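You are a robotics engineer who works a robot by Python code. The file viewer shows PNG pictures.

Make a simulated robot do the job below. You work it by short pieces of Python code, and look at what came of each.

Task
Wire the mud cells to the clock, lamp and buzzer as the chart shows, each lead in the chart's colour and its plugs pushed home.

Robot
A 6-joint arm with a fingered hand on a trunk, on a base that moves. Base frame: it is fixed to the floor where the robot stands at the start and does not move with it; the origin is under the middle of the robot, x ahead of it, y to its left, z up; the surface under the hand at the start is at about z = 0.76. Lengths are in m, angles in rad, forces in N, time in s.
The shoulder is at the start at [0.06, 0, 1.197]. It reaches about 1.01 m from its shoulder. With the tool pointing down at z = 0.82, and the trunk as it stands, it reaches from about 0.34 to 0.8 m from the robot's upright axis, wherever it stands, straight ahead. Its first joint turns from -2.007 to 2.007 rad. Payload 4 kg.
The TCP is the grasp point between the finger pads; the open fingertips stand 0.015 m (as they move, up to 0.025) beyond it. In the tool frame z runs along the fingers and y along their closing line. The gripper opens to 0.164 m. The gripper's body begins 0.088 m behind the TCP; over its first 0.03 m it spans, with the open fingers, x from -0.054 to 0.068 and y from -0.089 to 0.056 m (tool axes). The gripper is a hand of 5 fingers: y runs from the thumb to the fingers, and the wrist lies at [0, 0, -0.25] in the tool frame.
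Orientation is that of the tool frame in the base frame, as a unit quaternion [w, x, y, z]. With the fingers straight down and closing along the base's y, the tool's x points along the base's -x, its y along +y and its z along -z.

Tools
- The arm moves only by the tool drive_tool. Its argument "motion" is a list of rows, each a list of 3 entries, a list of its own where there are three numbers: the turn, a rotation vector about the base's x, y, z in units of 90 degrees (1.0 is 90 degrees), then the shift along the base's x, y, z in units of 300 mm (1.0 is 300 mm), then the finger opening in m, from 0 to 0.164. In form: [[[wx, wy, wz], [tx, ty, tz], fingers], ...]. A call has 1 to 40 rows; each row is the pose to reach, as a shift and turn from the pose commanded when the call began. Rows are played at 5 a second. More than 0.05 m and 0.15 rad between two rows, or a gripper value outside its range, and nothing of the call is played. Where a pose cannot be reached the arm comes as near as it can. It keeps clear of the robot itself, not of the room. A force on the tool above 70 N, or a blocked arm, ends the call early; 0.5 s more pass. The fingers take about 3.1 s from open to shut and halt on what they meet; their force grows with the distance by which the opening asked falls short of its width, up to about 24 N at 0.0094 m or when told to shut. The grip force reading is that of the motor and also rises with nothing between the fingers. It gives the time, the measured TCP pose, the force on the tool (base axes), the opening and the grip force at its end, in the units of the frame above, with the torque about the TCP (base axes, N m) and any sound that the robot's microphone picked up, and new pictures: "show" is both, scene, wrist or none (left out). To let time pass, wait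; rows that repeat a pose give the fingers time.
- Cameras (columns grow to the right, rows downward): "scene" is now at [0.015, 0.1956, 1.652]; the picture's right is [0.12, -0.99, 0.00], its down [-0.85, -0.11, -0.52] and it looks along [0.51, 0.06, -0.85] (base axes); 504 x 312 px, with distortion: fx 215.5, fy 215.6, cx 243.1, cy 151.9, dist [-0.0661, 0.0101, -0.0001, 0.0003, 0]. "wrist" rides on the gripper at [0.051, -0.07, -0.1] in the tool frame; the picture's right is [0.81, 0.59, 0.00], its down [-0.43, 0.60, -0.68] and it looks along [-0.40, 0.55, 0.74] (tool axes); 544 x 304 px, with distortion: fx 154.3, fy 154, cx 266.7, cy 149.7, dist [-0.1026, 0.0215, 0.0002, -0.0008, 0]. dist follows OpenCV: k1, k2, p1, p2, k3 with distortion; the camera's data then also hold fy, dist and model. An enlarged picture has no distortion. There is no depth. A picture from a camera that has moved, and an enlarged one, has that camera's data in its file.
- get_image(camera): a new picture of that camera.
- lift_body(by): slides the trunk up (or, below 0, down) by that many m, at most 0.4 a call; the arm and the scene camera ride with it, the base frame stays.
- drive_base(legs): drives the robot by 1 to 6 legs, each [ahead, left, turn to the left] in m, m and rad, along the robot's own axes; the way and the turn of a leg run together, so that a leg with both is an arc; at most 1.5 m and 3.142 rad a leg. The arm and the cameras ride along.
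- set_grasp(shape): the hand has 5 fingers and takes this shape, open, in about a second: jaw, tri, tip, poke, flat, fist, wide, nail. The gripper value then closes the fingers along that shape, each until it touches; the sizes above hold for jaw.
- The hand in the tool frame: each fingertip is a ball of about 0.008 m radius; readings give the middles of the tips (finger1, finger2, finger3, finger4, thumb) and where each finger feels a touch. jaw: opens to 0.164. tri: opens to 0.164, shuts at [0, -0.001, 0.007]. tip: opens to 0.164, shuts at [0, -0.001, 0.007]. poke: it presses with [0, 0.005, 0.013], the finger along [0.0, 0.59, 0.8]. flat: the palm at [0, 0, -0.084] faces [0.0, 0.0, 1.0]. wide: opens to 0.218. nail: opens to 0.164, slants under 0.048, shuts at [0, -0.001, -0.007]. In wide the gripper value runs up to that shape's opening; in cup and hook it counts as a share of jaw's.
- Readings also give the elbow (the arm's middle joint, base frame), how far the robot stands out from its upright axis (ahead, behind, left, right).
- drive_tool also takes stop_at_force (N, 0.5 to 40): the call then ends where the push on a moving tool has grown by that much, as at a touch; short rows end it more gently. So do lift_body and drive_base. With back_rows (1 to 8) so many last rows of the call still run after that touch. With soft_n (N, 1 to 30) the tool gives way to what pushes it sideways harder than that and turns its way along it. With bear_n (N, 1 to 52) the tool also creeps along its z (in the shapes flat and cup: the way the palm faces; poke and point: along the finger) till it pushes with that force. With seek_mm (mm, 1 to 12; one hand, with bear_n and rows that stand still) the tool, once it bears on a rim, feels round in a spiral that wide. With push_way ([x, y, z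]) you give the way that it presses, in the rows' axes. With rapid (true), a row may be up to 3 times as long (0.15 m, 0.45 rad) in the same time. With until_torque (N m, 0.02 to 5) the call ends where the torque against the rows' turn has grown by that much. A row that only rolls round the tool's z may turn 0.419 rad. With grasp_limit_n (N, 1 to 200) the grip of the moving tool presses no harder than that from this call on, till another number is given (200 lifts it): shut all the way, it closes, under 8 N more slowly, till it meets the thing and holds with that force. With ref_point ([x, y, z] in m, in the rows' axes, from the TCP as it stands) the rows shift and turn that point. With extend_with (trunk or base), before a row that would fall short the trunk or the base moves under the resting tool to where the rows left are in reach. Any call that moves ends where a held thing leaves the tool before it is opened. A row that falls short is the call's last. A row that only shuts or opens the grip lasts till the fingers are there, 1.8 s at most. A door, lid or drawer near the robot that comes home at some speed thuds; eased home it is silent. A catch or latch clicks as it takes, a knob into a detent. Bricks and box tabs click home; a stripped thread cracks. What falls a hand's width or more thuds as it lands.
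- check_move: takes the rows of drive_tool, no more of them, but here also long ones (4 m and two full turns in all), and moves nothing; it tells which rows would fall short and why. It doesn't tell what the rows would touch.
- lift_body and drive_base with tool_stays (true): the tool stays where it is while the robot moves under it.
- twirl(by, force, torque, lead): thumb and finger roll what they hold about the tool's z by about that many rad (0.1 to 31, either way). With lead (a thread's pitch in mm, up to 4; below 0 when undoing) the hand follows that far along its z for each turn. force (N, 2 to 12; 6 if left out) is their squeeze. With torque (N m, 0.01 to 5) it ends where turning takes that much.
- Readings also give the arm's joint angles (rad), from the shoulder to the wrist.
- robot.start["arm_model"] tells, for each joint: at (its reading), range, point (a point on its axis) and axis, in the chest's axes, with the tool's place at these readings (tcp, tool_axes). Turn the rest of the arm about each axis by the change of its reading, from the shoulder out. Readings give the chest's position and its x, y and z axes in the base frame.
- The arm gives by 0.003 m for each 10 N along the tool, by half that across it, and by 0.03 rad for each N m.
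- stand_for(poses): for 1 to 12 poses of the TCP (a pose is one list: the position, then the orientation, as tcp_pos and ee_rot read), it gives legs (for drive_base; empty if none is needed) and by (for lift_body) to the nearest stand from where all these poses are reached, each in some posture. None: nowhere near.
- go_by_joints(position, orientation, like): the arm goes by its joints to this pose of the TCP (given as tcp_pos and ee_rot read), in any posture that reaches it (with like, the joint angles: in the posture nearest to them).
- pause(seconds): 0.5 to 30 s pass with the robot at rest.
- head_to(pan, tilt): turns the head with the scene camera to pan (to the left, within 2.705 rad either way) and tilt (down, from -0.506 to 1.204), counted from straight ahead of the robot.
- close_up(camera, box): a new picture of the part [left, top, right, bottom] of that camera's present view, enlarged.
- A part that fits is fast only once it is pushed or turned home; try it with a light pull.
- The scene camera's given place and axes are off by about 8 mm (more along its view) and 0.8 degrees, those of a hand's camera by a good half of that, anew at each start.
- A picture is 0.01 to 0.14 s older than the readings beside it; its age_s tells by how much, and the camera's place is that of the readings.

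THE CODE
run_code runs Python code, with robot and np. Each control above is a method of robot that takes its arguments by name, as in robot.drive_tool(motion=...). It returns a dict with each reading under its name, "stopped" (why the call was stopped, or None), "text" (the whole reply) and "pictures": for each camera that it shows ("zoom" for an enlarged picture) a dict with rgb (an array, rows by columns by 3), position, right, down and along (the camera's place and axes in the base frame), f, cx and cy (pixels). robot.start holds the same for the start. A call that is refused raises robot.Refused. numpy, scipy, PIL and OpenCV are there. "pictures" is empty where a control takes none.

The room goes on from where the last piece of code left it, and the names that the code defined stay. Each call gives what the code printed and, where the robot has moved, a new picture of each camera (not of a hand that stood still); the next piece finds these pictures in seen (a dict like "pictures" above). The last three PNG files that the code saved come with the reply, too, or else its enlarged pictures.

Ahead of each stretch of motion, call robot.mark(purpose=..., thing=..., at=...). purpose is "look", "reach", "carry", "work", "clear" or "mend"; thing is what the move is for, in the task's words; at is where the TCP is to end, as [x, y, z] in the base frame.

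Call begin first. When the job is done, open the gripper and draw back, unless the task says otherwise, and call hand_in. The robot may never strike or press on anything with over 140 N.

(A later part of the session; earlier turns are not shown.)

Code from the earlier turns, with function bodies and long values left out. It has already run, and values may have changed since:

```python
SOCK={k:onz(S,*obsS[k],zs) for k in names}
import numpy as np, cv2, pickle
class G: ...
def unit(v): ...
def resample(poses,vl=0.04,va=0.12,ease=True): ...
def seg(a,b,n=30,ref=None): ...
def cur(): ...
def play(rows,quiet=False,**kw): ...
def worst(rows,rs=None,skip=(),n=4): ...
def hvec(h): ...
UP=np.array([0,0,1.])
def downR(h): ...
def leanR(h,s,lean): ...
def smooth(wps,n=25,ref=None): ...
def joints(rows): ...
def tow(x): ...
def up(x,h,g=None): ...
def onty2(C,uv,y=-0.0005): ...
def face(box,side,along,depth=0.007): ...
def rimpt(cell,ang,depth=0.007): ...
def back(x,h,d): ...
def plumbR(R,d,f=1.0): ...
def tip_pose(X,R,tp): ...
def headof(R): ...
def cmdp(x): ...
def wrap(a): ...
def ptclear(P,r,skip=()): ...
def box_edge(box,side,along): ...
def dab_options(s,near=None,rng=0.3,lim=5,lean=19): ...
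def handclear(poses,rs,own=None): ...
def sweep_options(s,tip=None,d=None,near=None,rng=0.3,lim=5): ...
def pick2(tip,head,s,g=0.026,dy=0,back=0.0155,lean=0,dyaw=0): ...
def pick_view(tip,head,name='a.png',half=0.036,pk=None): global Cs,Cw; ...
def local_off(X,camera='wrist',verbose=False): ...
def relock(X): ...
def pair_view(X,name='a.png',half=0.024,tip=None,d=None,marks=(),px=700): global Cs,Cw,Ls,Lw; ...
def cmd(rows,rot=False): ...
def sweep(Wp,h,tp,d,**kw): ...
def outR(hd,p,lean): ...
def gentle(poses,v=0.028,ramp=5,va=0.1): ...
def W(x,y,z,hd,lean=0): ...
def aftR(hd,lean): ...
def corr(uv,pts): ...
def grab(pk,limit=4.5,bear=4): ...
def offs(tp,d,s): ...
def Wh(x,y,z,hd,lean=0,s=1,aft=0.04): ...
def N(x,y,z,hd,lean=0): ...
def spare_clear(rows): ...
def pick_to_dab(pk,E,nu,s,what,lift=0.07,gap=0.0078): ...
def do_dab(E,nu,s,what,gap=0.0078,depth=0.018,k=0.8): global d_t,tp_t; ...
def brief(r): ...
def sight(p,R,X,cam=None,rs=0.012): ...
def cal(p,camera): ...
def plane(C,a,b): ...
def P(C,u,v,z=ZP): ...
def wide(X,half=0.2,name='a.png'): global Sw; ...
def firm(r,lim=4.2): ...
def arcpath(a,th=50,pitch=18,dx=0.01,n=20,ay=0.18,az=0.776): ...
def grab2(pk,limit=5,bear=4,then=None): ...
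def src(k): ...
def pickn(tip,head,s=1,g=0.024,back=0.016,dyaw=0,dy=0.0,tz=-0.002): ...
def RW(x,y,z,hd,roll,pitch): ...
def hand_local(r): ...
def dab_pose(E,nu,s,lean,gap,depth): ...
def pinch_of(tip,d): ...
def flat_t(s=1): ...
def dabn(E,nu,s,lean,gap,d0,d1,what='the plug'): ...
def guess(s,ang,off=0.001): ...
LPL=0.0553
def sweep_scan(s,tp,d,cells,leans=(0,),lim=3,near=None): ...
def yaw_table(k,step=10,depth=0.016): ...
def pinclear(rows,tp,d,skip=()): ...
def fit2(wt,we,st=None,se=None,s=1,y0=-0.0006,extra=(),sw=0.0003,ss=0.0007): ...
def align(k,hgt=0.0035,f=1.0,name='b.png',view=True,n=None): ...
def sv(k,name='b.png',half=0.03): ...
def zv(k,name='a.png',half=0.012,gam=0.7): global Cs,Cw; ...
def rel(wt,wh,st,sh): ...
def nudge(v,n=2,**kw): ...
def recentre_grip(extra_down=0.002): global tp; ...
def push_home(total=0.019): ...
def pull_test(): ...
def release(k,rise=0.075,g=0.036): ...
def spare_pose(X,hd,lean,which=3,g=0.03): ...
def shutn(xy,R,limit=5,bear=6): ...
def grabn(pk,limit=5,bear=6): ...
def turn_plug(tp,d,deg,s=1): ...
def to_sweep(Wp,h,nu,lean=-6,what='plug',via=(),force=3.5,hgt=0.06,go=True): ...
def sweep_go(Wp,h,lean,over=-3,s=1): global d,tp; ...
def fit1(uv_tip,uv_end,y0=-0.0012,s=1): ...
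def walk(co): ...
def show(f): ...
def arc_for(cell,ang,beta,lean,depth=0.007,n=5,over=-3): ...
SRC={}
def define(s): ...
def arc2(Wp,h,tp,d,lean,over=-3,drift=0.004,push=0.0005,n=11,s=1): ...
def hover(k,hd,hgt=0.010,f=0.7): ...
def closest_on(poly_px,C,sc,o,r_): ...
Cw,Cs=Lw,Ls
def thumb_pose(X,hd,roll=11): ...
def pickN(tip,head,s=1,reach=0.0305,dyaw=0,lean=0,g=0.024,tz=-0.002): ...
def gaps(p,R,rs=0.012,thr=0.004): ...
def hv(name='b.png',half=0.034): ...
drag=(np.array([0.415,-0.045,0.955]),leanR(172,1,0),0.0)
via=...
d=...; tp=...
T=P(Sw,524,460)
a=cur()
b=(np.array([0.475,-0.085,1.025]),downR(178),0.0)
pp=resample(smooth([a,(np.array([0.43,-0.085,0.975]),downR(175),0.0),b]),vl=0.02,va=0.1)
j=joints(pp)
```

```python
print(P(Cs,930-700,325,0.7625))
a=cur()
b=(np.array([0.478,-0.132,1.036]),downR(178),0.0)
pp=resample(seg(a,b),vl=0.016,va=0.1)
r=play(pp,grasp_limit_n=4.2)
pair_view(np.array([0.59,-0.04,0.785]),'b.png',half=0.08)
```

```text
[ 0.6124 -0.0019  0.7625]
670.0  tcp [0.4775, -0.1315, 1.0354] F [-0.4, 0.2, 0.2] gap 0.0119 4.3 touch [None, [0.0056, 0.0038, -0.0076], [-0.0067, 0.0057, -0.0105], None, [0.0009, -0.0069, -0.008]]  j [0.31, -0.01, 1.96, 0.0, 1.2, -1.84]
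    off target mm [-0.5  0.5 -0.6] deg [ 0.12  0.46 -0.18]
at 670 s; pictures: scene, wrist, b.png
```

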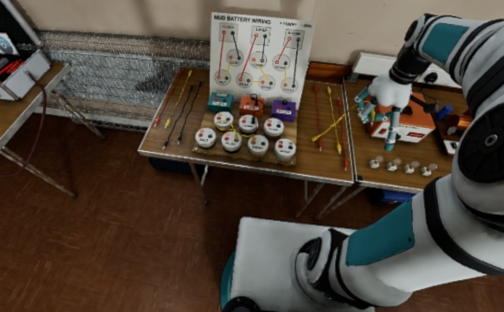

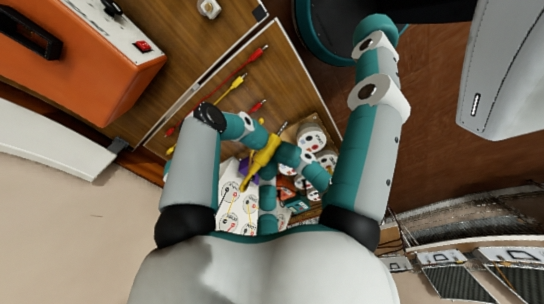

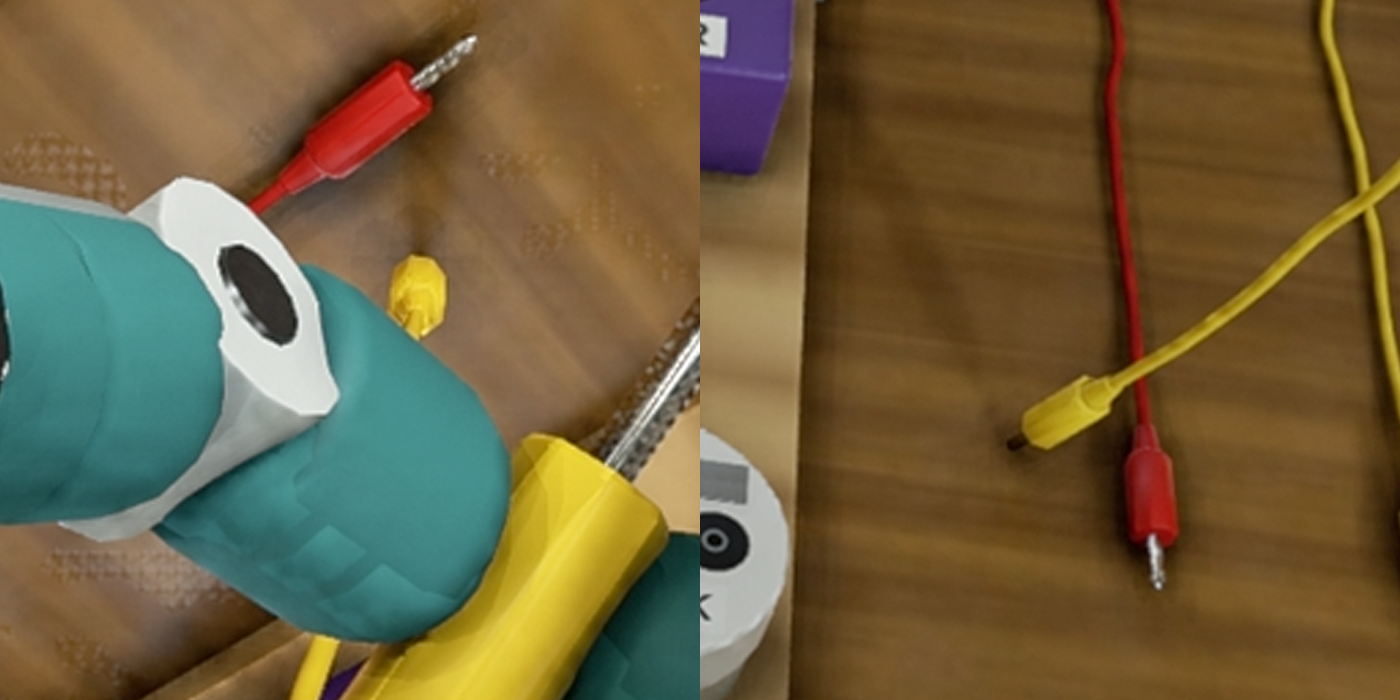

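```python
print(P(Cs,1010-700,446,0.7625))
a=cur()
b=(np.array([0.388,-0.02,0.925]),downR(165),0.0)
pp=resample(smooth([a,(np.array([0.425,-0.065,1.02]),downR(178),0.0),(np.array([0.39,-0.04,0.975]),downR(175),0.0),b]),vl=0.02,va=0.1)
j=joints(pp);print(len(pp),j)
if j['err']<0.002:
    robot.mark(purpose='carry',thing='yellow lead: lay its second plug along the lane, on the way to SAND −',at=[float(v) for v in b[0]])
    r=play(pp,grasp_limit_n=4.2)
    pair_view(np.array([0.54,-0.03,0.775]),'b.png',half=0.08)
```

```text
[ 0.5713 -0.034   0.7625]
12 {'err': 0.0, 'step': [0.03, 0.04, 0.05, 0.0, 0.05, 0.08], 'j6': (np.float64(0.89), np.float64(1.19)), 'j7': (np.float64(-1.83), np.float64(-1.36)), 'end': [0.05, -0.18, 2.43, -0.0, 0.89, -1.36]}
673.8  tcp [0.3883, -0.0215, 0.9235] F [0.1, 0.6, -0.1] gap 0.0114 3.0 touch [None, [0.006, 0.0045, -0.0061], [-0.0048, 0.0058, -0.011], None, [0.0014, -0.0086, -0.0085]]  j [0.05, -0.18, 2.43, 0.0, 0.89, -1.36]
    off target mm [ 0.3 -1.5 -1.5] deg [ 0.14  0.21 -0.17]
at 674 s; pictures: scene, wrist, b.png
```

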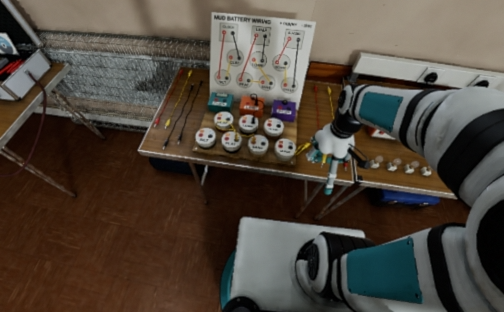

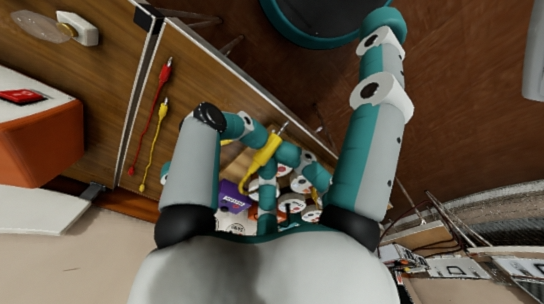

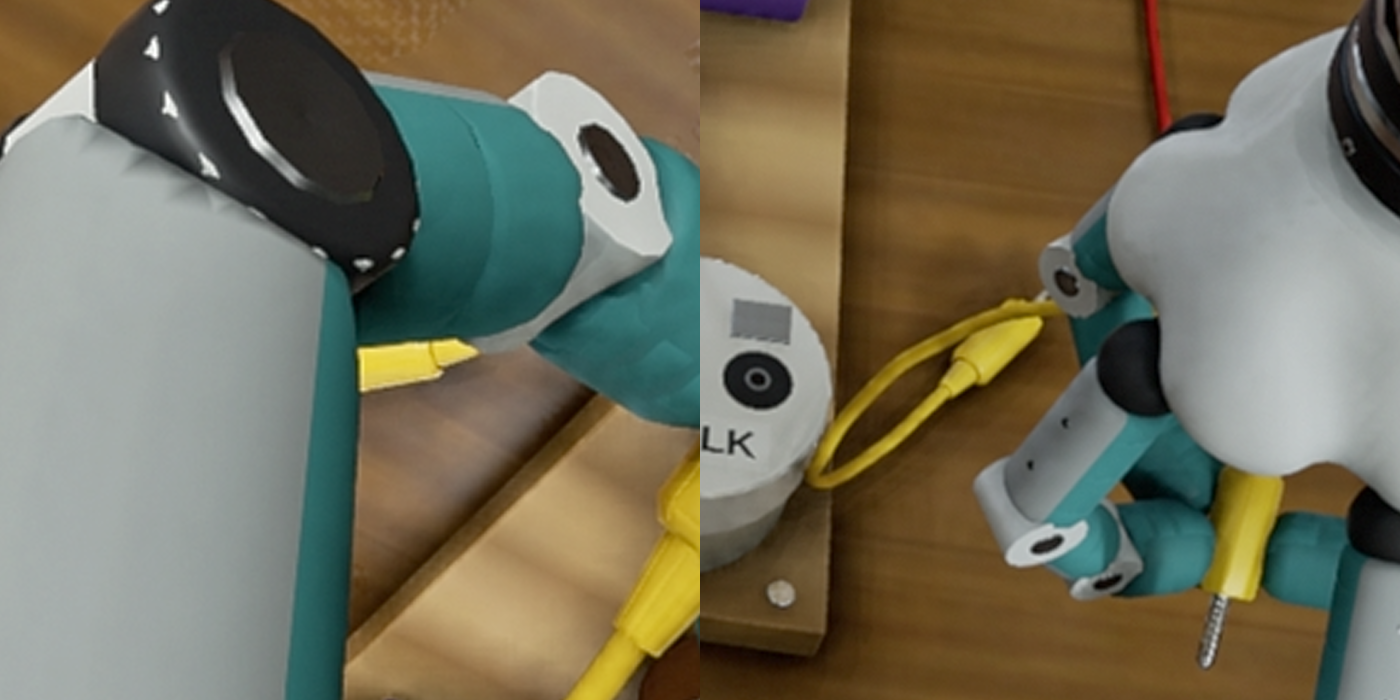

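```python
k='SAND-'
hd=87
R=downR(hd);hov=(SOCK[k]+G.ow+UP*0.007-R.apply(tp),R,0.0)
a=cur()
pp=resample(smooth([a,(np.array([0.43,0.06,0.915]),downR(130),0.0),(hov[0]+[-0.008,-0.008,0.04],downR(95),0.0),up(hov,0.012),hov]),vl=0.022,va=0.11)
j=joints(pp);w=worst(pp[1:],rs=0.012);print(len(pp),j,w,pinclear(pp[1:],tp,d))
if j['err']<0.002 and w[0][0]>2:
    robot.mark(purpose='carry',thing='yellow lead: first plug to SAND −',at=[float(v) for v in hov[0]])
    r=play(pp,grasp_limit_n=4.2)
    sv(k,'b.png');wide((0.55,0.06,0.80),0.2,'a.png')
```

```text
15 {'err': 0.0, 'step': [0.04, 0.05, 0.04, 0.0, 0.03, 0.15], 'j6': (np.float64(0.72), np.float64(0.89)), 'j7': (np.float64(-1.3), np.float64(0.38)), 'end': [-0.33, 0.32, 2.1, 0.0, 0.72, 0.38]} [(10.6, 'CHALK', 'spare3', 13), (13.3, 'plug SAND+', 'spare0', 13), (16.3, 'PEAT', 'spare0', 13), (18.8, 'SAND', 'spare0', 13)] (6.3, 'SAND', 13)
677.4  tcp [0.4994, 0.14, 0.8415] F [-0.2, -0.2, -0.3] gap 0.0102 2.8 touch [None, [0.0065, 0.0047, -0.0053], [-0.0039, 0.006, -0.0108], None, [0.0011, -0.0073, -0.0079]]  j [-0.32, 0.32, 2.1, 0.02, 0.73, 0.37]
    off target mm [ 4.4 -0.5  0.5] deg [ 0.49  0.31 -0.16]
tip - socket [ 4.4 -0.4  7.7] dir [-0.061  0.776 -0.628]
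at 677 s; pictures: scene, wrist, b.png, a.png
```

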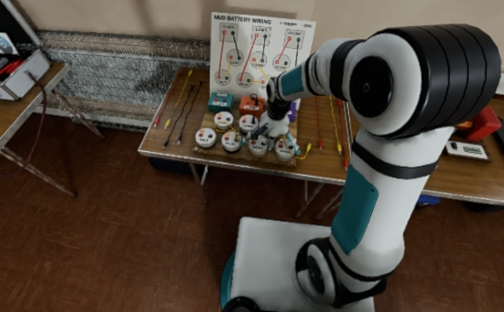

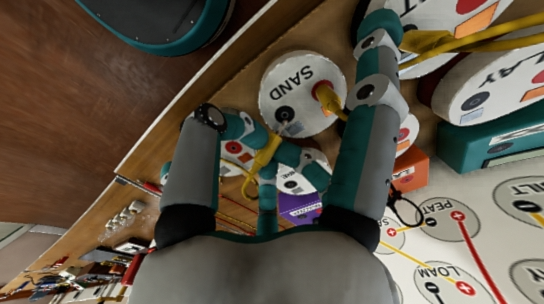

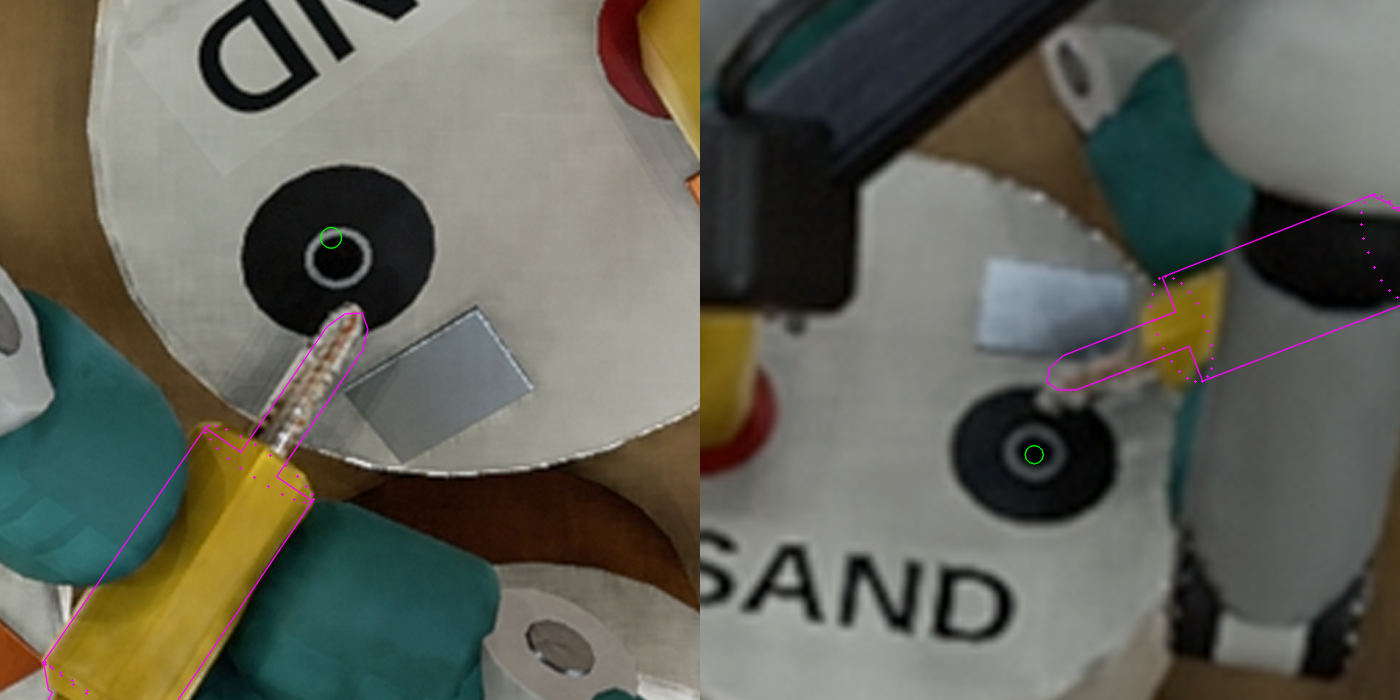

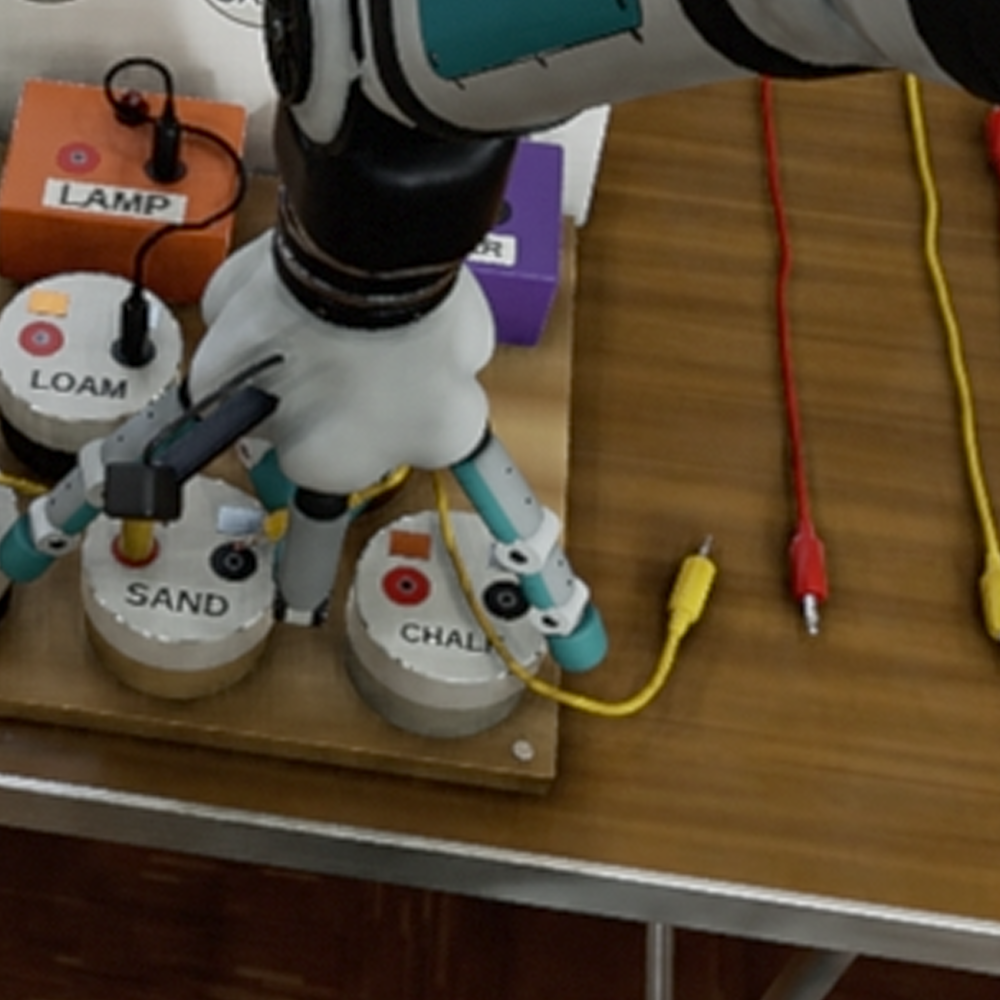

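```python
print(G.tips);show(relock);show(local_off)
relock(SOCK[k]);print(G.ow,G.os)
hv('b.png');Cw1,Cs1=Cw,Cs
zv(k,'a.png',half=0.014)
```

```text
[[ 0.1006 -0.0322 -0.0012]
 [ 0.008   0.0105 -0.0072]
 [-0.0065  0.0096 -0.0083]
 [-0.1003 -0.033  -0.0006]
 [-0.0001 -0.0128 -0.0073]]
def relock (X) : a=local_off(X,'wrist'); b=local_off(X,'scene'); if_none a>L78; G.ow=a; L78: if_none b>L106; G.os=b; L106: if_not_none a>L128; >L166; L128: L166: if_not_none b>L178; >L216; L178: L216: None((a*1000).round(1),'os',None,(b*1000).round(1)); return G.ow

def local_off (X, camera='wrist', verbose=False) : n0=len(OBS); got=observe(camera,verbose=verbose); DELETE_SUBSCR; if_true got>L84; return; L84: ks=list(got); L150: for []; j=it; append (1/((np.linalg.norm((SOCK[j]-X))+0.02)**2)); >L150; L260: j=ks; w=slice(n0,None)(np.array); L354: for []; j=it; append got[j]; >L354; L372: j=ks; return OBS[((((np.r_@w(np.array))/w.sum())/1000),0)]; j=?

ow [ 1.1 -0.1  0. ] os [-1.  -0.3  0. ]
[ 0.0011 -0.0001  0.    ] [-0.001  -0.0003  0.    ]
at 677 s; pictures: b.png, a.png
```

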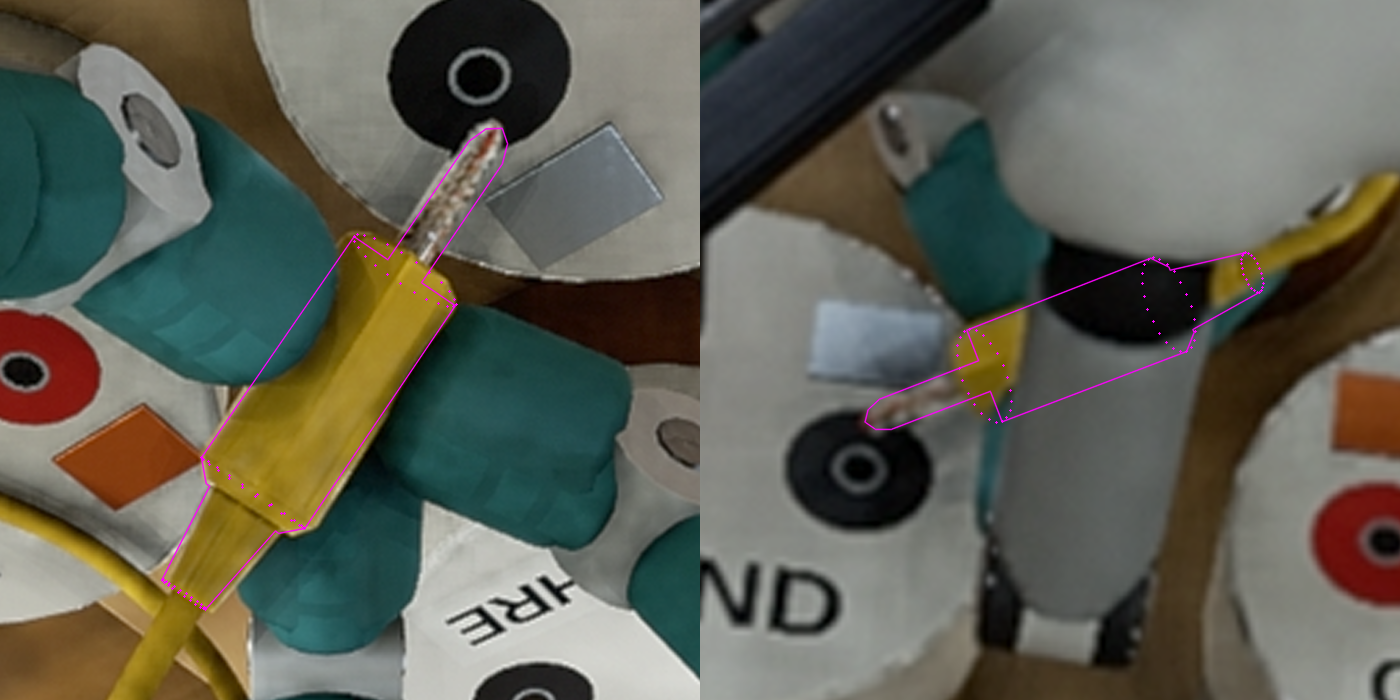

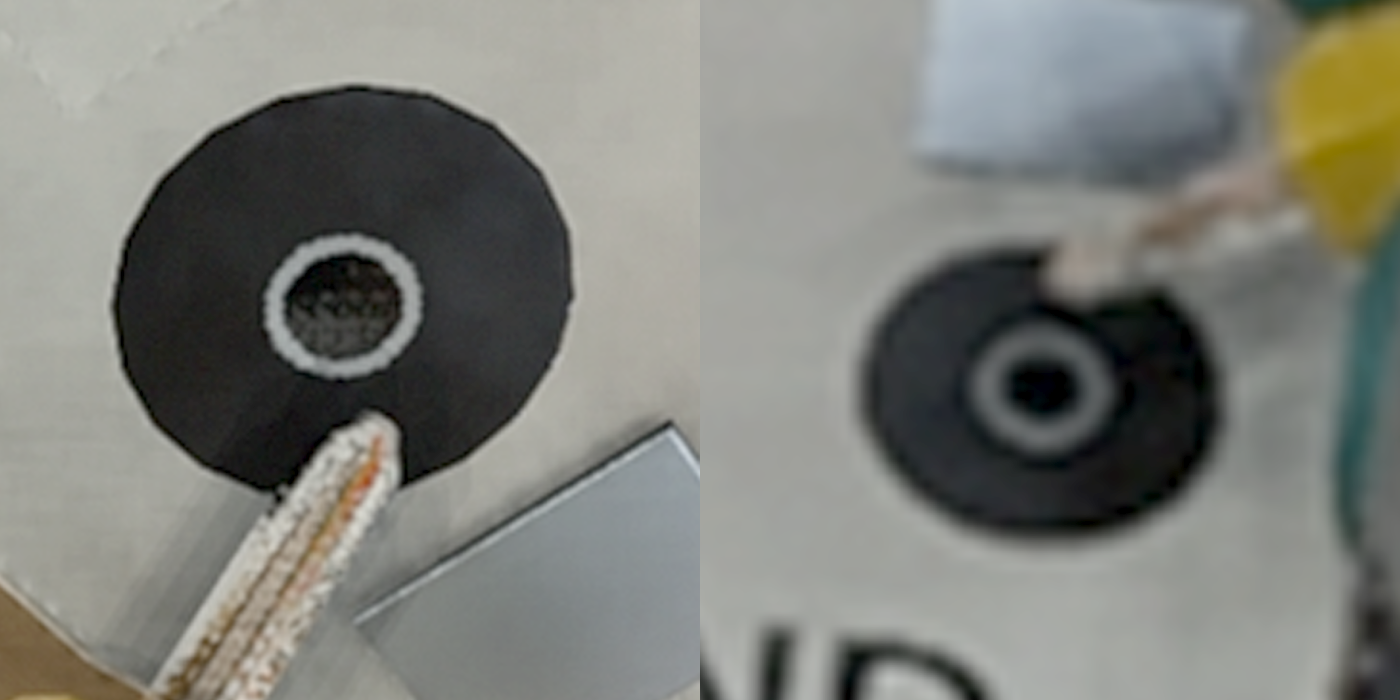

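```python
e=rel((373,440),(343,306),(1073,275),(1042,386))
Cw,Cs=Cw1,Cs1
tp,d=fit3([('w',0.0,(496,121),0.3),('w',LPL,(184,595),0.3),('s',0.0,(866,422),0.8),('s',LPL,(1250,272),0.8)],through=[0,-0.001,G.tz-0.0005],sth=0.001)
print(G.R.apply(d),tow(tp)-SOCK[k]-G.ow, headof(G.R))
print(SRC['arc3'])
```

```text
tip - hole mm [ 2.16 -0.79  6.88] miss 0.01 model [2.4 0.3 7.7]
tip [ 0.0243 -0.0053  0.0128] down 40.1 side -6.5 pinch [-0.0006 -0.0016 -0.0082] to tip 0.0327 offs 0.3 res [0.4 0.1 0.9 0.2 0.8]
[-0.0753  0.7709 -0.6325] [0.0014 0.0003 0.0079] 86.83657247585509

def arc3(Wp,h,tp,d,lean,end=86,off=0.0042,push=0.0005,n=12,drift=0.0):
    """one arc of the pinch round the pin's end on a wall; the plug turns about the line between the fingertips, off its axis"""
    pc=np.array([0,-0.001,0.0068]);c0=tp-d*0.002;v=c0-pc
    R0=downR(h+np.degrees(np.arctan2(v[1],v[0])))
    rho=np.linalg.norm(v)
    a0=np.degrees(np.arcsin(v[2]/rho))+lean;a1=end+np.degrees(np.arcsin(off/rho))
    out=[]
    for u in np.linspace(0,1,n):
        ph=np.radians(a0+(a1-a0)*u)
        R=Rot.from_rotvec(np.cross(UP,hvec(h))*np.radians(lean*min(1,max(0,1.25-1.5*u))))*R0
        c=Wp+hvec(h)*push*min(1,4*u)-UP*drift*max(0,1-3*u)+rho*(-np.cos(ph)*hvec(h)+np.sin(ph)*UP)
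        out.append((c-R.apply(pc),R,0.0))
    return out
at 677 s; pictures: none, as the robot has not moved
```

```python
def shift(dv,n=3,**kw):
    a=cur();dv=np.array(dv,float)
    return play([(a[0]+dv*f,a[1],a[2]) for f in list(np.linspace(0,1,n+1)[1:])+[1]],**kw)
u=unit(G.R.apply(d)*[1,1,0])
tgt=-u*0.0008+UP*0.0028
robot.mark(purpose='work',thing='set the yellow plug into SAND −',at=[float(v) for v in G.p+tgt-e])
p0=G.p.copy();r=shift(tgt-e,stop_at_force=2.5);print('moved',((G.p-p0)*1000).round(1),'wanted',((tgt-e)*1000).round(1))
zv(k,'a.png',half=0.012)
```

```text
678.4  tcp [0.4943, 0.1407, 0.835] F [-0.7, 0.1, -0.2] gap 0.0102 2.8 touch [None, [0.0057, 0.0044, -0.0054], [-0.004, 0.0062, -0.0102], None, [0.0011, -0.0071, -0.0072]]  j [-0.33, 0.32, 2.1, 0.02, 0.71, 0.37]
    off target mm [ 1.4  0.2 -1.9] deg [ 0.49  0.31 -0.16]
moved [-5.1  0.7 -6.5] wanted [-2.1 -0.  -4.1]
at 678 s; pictures: scene, wrist, a.png
```

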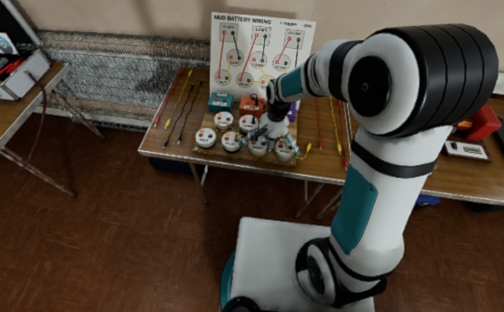

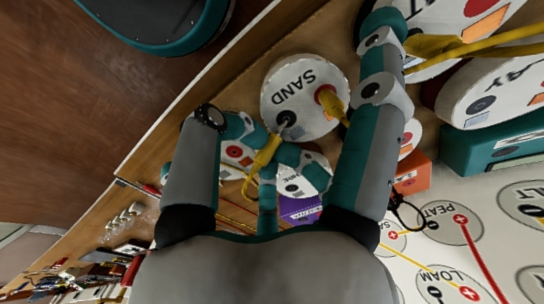

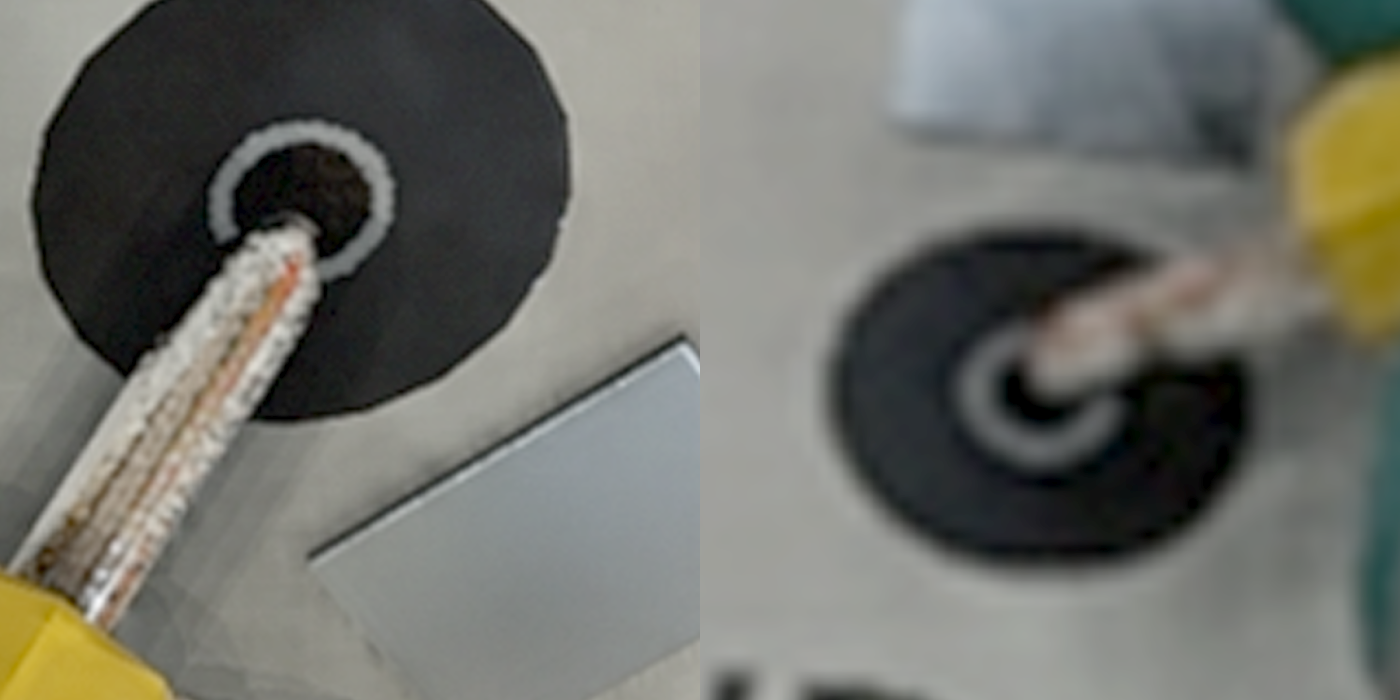

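```python
e=rel((286,252),(301,203),(1060,357),(1040,393))
print(G.cp, robot.pause.__doc__)
relock(SOCK[k])
```

```text
tip - hole mm [-0.73 -0.53  3.79] miss 0.1 model [-3.7  1.   1.4]
[ 0.0147 -0.0025  1.0448] None
ow [-2.8  0.9  0. ] os [-0.9 -0.2  0. ]
at 678 s; pictures: 2572_zoom.png, 2573_zoom.png, 2574_zoom.png
```

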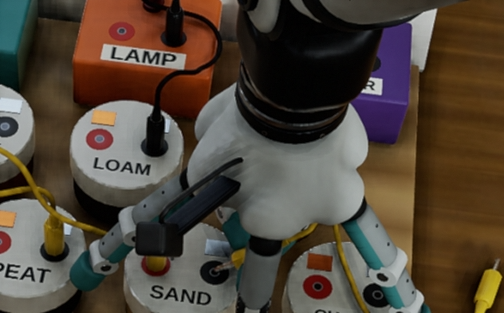

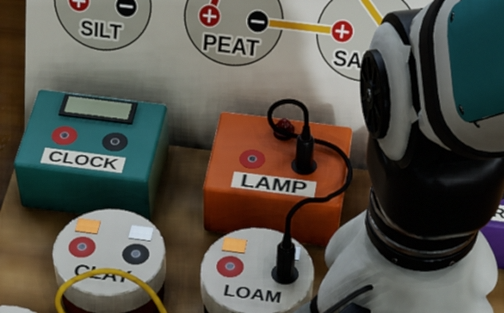

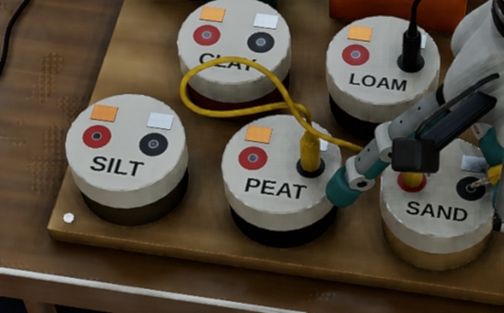

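```python
define('''
def pivot_rows(e,th1=88,push=0.0006,n=None,start=True,th0=None):
    """rows: the pin's end goes into the hole's mouth, then the pinch swings up over it. e: pin's end against the hole"""
    w=G.R.apply(d);u=unit(w*[1,1,0]);a=cur()
    if th0 is None: th0=np.degrees(np.arcsin(-w[2]))
    rho=np.linalg.norm(tp-pinch_of(tp,d))-0.0013
    arm=lambda t: rho*(-np.cos(np.radians(t))*u+np.sin(np.radians(t))*UP)
    tipat=lambda t: u*(np.interp(t,[35,50,70,82,90],[0.0009,0.0011,0.0011,0.0007,0.0])+push*np.interp(t,[75,90],[1,0.5]))+UP*np.interp(t,[30,40,50,60,70,80,90],[-0.0003,-0.0007,-0.0014,-0.0023,-0.0034,-0.0047,-0.0058])
    out=[]
    if start:
        t1=tipat(th0);mid_=u*0.0002+UP*0.0014
        for x in ([(e+mid_)/2] if e[2]>0.0035 else [])+[mid_,(mid_+t1)/2,t1]: out.append((a[0]+x-e,a[1],0.0))
    if n is None: n=max(2,int(np.ceil((th1-th0)/5.5)))
    for t in np.linspace(th0,th1,n+1)[1:]: out.append((a[0]+tipat(t)-e+arm(t)-arm(th0),a[1],0.0))
    return out
''')
ALL=pivot_rows(e,88)
print(len(ALL),worst(ALL,rs=0.012),[((x[0]-cur()[0])*1000).round(1).tolist() for x in ALL])
r=play(ALL[:8],stop_at_force=5)
zv(k,'a.png',half=0.03)
```

```text
13 [(2.6, 'CHALK', 'spare3', 3), (7.6, 'PEAT', 'spare0', 12), (10.7, 'SAND', 'tip1', 3), (11.2, 'plug SAND+', 'spare0', 3)] [[0.4, 0.4, -1.2], [0.7, 0.7, -2.4], [0.6, 1.4, -3.4], [0.6, 2.1, -4.5], [0.4, 4.1, -2.6], [0.2, 6.4, -1.0], [-0.1, 8.7, 0.3], [-0.3, 11.2, 1.4], [-0.6, 13.9, 2.1], [-0.8, 16.6, 2.5], [-1.1, 19.2, 2.6], [-1.3, 21.8, 2.5], [-1.6, 24.2, 2.2]]
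680.4  tcp [0.4945, 0.1505, 0.8384] F [-0.3, -0.2, 0.2] gap 0.0101 2.9 touch [None, [0.0056, 0.0049, -0.0044], [-0.0043, 0.006, -0.0097], None, [0.0012, -0.0073, -0.0081]]  j [-0.35, 0.33, 2.1, 0.01, 0.72, 0.39]
    off target mm [ 1.9 -1.2  0.1] deg [ 0.49 -0.01 -0.16]
at 681 s; pictures: scene, wrist, a.png
```

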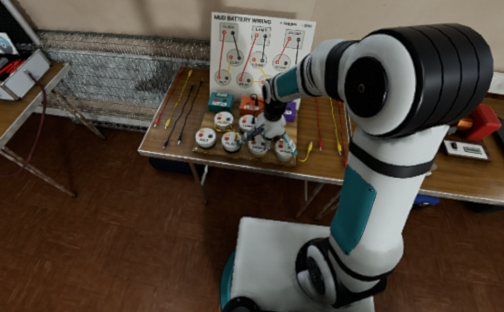

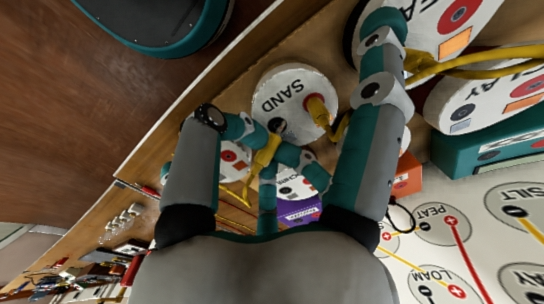

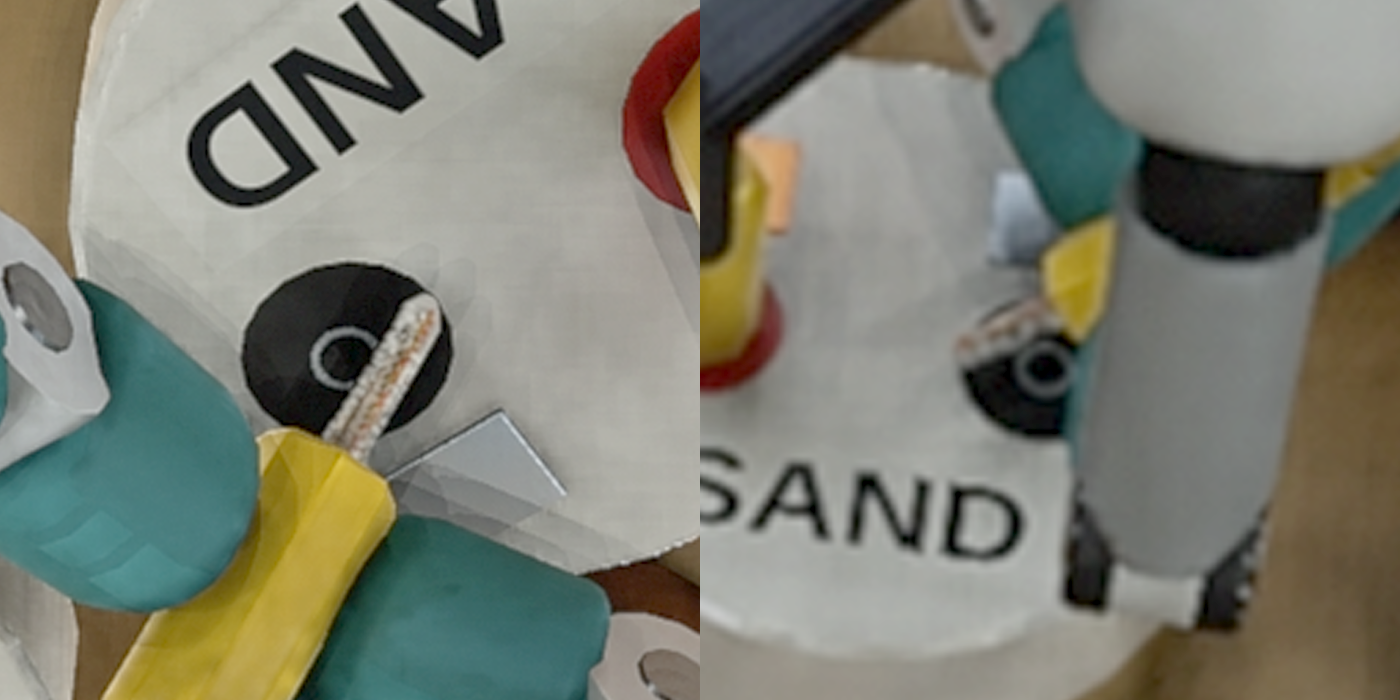

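```python
e=rel((423,310),(344,358),(967,347),(1043,367))
hv('b.png');print(G.tips)
```

```text
tip - hole mm [-0.08  8.52  1.71] miss 0.4 model [0.5 9.7 4.8]
[[ 0.1011 -0.0326 -0.0018]
 [ 0.0071  0.0101 -0.0065]
 [-0.0065  0.0096 -0.0083]
 [-0.1003 -0.033  -0.0006]
 [ 0.     -0.0133 -0.0079]]
at 682 s; pictures: b.png
```

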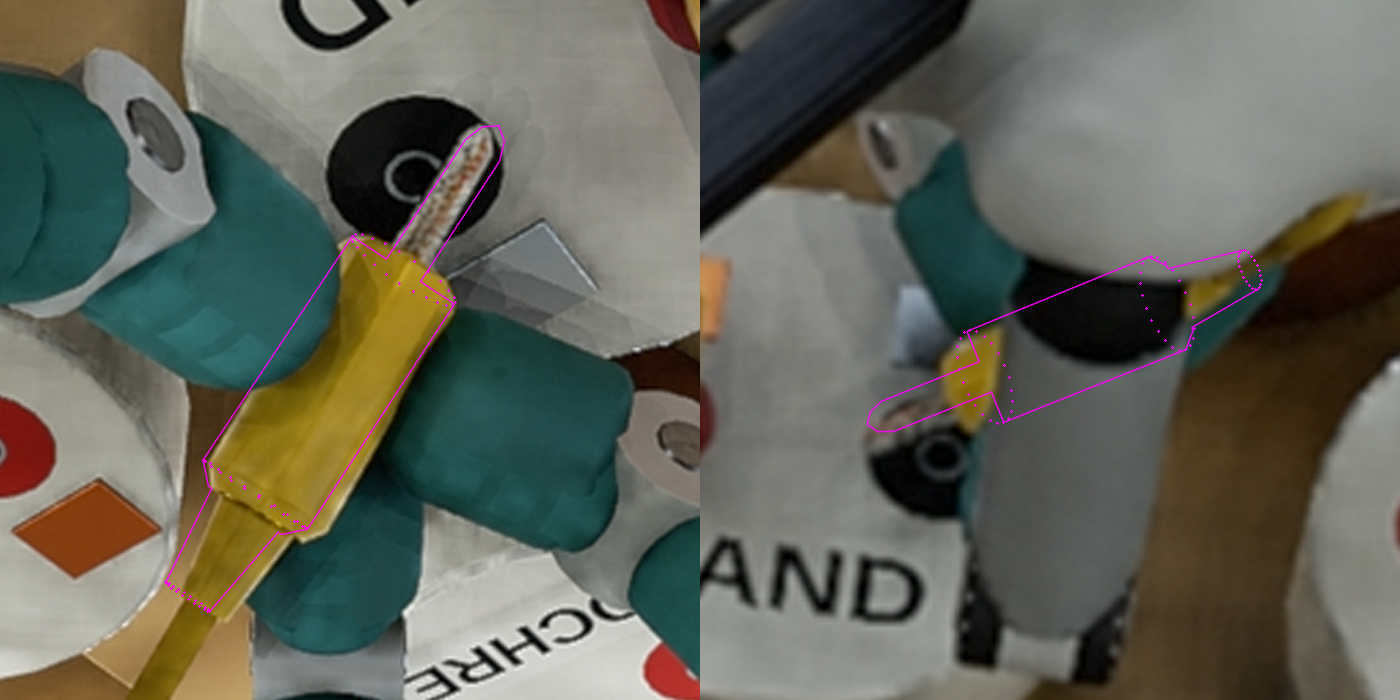

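```python
tp,d=fit3([('w',0.0,(485,126),0.3),('w',LPL,(200,610),0.3),('s',0.0,(868,437),0.8)],through=[0,-0.0015,G.tz-0.0005],sth=0.001)
e=np.array([-0.0001,0.0085,0.0024])
a=cur();pe=tp-d*0.0013
Hc=a[0]+a[1].apply(pe)-e      # the hole in the commanded frame
for hd_,ln in ((87,12),(92,12),(92,15)):
    R=leanR(hd_,1,ln);b=(Hc+UP*0.0035-R.apply(pe),R,0.0)
    off=SOCK[k]-Hc
    print(hd_,ln,gaps(b[0]+off-UP*0.004,R,thr=0.012),sight(b[0]+off,R,SOCK[k]+UP*0.002),np.degrees(np.arcsin(-R.apply(d)[2])))
```

```text
tip [ 0.0232 -0.0059  0.0132] down 42.9 side -8.2 pinch [-0.0003 -0.0013 -0.0086] to tip 0.0323 offs -0.4 res [0.6 0.1 1.3 0.1]
87 12 PEAT/spare0 5.6,SAND/spare0 11.2,plug S/spare0 9.4 (-1, 'fin4') 54.09264121499904
92 12 PEAT/spare0 10.8,SAND/spare0 11.8,plug S/spare0 11.5 (3, 'fin4') 54.09264121499904
92 15 PEAT/spare0 11.1,SAND/spare0 11.0 (0, 'fin4') 56.99600162339652
at 682 s; pictures: none, as the robot has not moved
```

```python
R=leanR(92,1,13);b=(Hc+UP*0.0036-hvec(98)*0.0008-R.apply(pe),R,0.0)
a1=up(a,0.002)
rows=[a1]+seg(a1,b,5,ref=pe)[1:]+[b]
robot.mark(purpose='mend',thing='yellow plug: back over SAND −, steeper',at=[float(v) for v in b[0]])
r=play(rows,stop_at_force=3)
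zv(k,'a.png',half=0.012)
```

```text
684.0  tcp [0.4958, 0.1466, 0.8436] F [0.3, -1.3, 0.1] gap 0.0101 3.1 touch [None, [0.006, 0.0051, -0.0045], [-0.0042, 0.0057, -0.0094], None, [0.0009, -0.0069, -0.0082]]  j [-0.45, 0.37, 2.04, -0.27, 0.84, 0.61]
    off target mm [ 1.2  0.4 -0.6] deg [ 0.58 -0.17 -0.02]
at 684 s; pictures: scene, wrist, a.png
```

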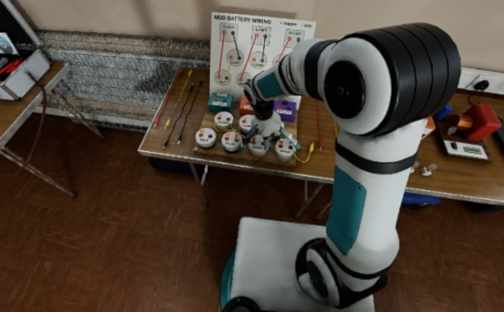

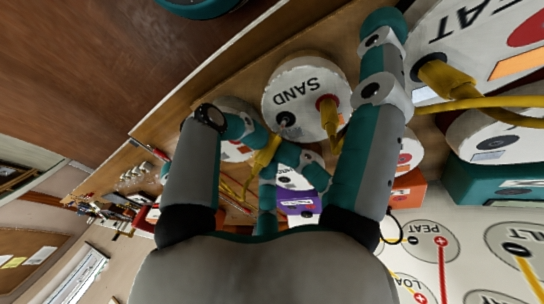

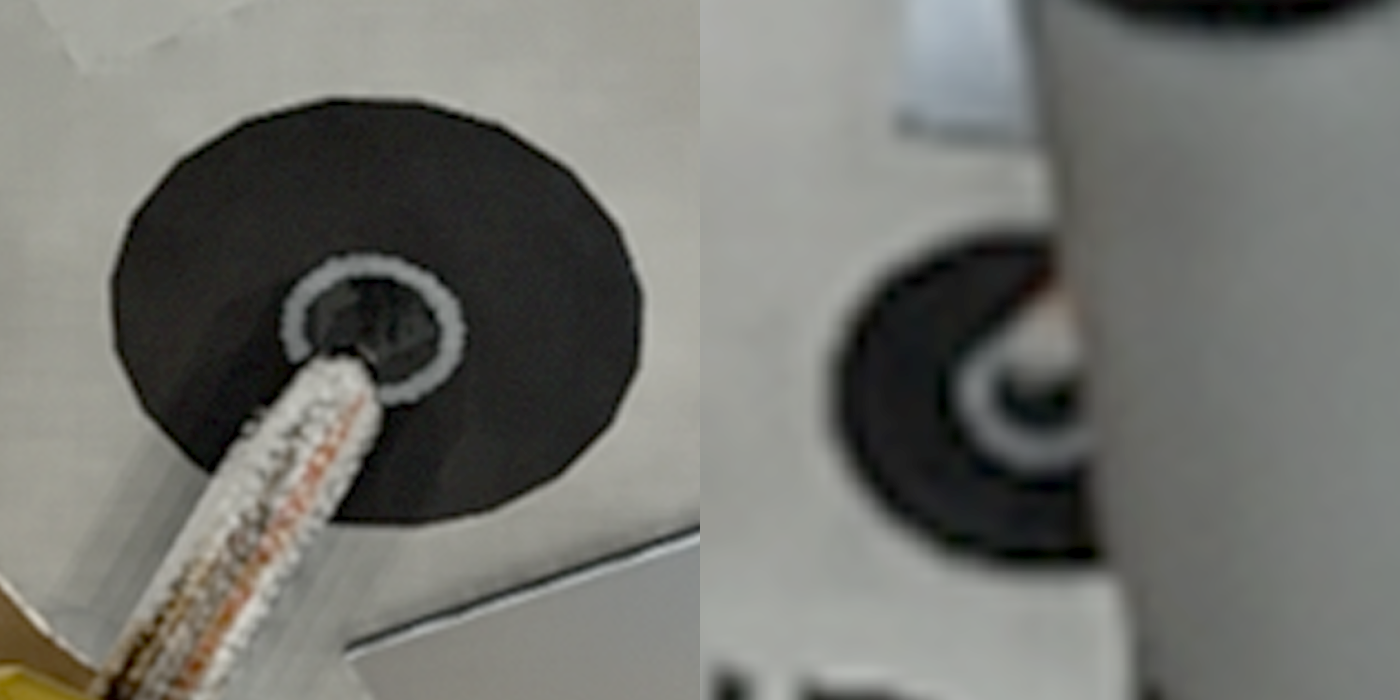

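```python
e=rel((342,385),(373,330),(1045,345),(1040,395))
define('''
def pivot_rows(e,th1=88,push=0.0012,step=5.0,unlean=True):
    """rows: (entry, arc). The pin's end goes into the hole's mouth, then the pinch swings up over it while the hand comes upright. e: pin's end against the hole"""
    w=G.R.apply(d);u=unit(w*[1,1,0]);a=cur();pc=pinch_of(tp,d)
    th0=np.degrees(np.arcsin(-w[2]))
    rho=np.linalg.norm(tp-pc)-0.0013
    ax=lambda t: np.cos(np.radians(t))*u-np.sin(np.radians(t))*UP
    tipat=lambda t: u*np.interp(t,[35,50,70,82,90],[0.0007,0.0008,0.0009,0.0007,0.0004])+UP*np.interp(t,[30,40,50,60,70,80,90],[0.0004,0.0,-0.0006,-0.0015,-0.0028,-0.0042,-0.0052])+ax(t)*push
    c0=a[0]+a[1].apply(pc)
    t1=tipat(th0);m=-u*0.0002+UP*0.0014
    ent=[(a[0]+x-e,a[1],0.0) for x in ([(e+m)/2] if e[2]>0.0035 else [])+[m,(m+t1)/2,t1,t1]]
    Rv=downR(headof(G.R))*G.R.inv()*a[1] if unlean else a[1]
    sl=Slerp([0,1],Rot.concatenate([a[1],Rv]));arc=[]
    for t in np.linspace(th0,th1,max(2,int(np.ceil((th1-th0)/step)))+1)[1:]:
        R=sl(float(np.clip((t-th0-6)/(th1-th0-6),0,1)))
        arc.append((c0+tipat(t)-e-rho*(ax(t)-ax(th0))-R.apply(pc),R,0.0))
    return ent,arc
''')
ent,arc=pivot_rows(e)
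print(len(ent),len(arc),worst(ent+arc,rs=0.012),[((x[0]-cur()[0])*1000).round(1).tolist() for x in ent+arc])
robot.mark(purpose='work',thing='set the yellow plug into SAND −',at=[float(v) for v in arc[-1][0]])
r=play(ent+[ent[-1]],stop_at_force=5);print(r.get('mean force'))
zv(k,'a.png',half=0.012)
```

```text
tip - hole mm [-1.3   0.2   5.13] miss 0.33 model [-0.8  0.8  4.7]
5 7 [(5.7, 'PEAT', 'spare0', 8), (8.0, 'CHALK', 'spare3', 11), (12.0, 'plug SAND+', 'tip1', 11), (13.4, 'SAND', 'tip1', 3)] [[0.7, -0.2, -1.9], [1.4, -0.4, -3.7], [1.1, 0.4, -5.4], [0.9, 1.3, -7.1], [0.9, 1.3, -7.1], [0.3, 3.3, -6.2], [-0.3, 5.7, -5.7], [-1.0, 8.2, -5.3], [-1.6, 10.7, -5.2], [-2.3, 13.3, -5.3], [-2.9, 15.9, -5.5], [-3.6, 18.4, -5.8]]
685.4  tcp [0.4966, 0.1473, 0.8373] F [-0.2, -1.2, 1.1] gap 0.0101 2.8 touch [None, [0.0064, 0.0046, -0.0046], [-0.0025, 0.0073, -0.0097], None, [0.0014, -0.0063, -0.008]]  j [-0.46, 0.38, 2.03, -0.27, 0.83, 0.61]
    off target mm [ 1.1 -0.2  0.2] deg [ 0.58 -0.17 -0.02]
[0.46, -0.39, 0.52]
at 685 s; pictures: scene, wrist, a.png
```

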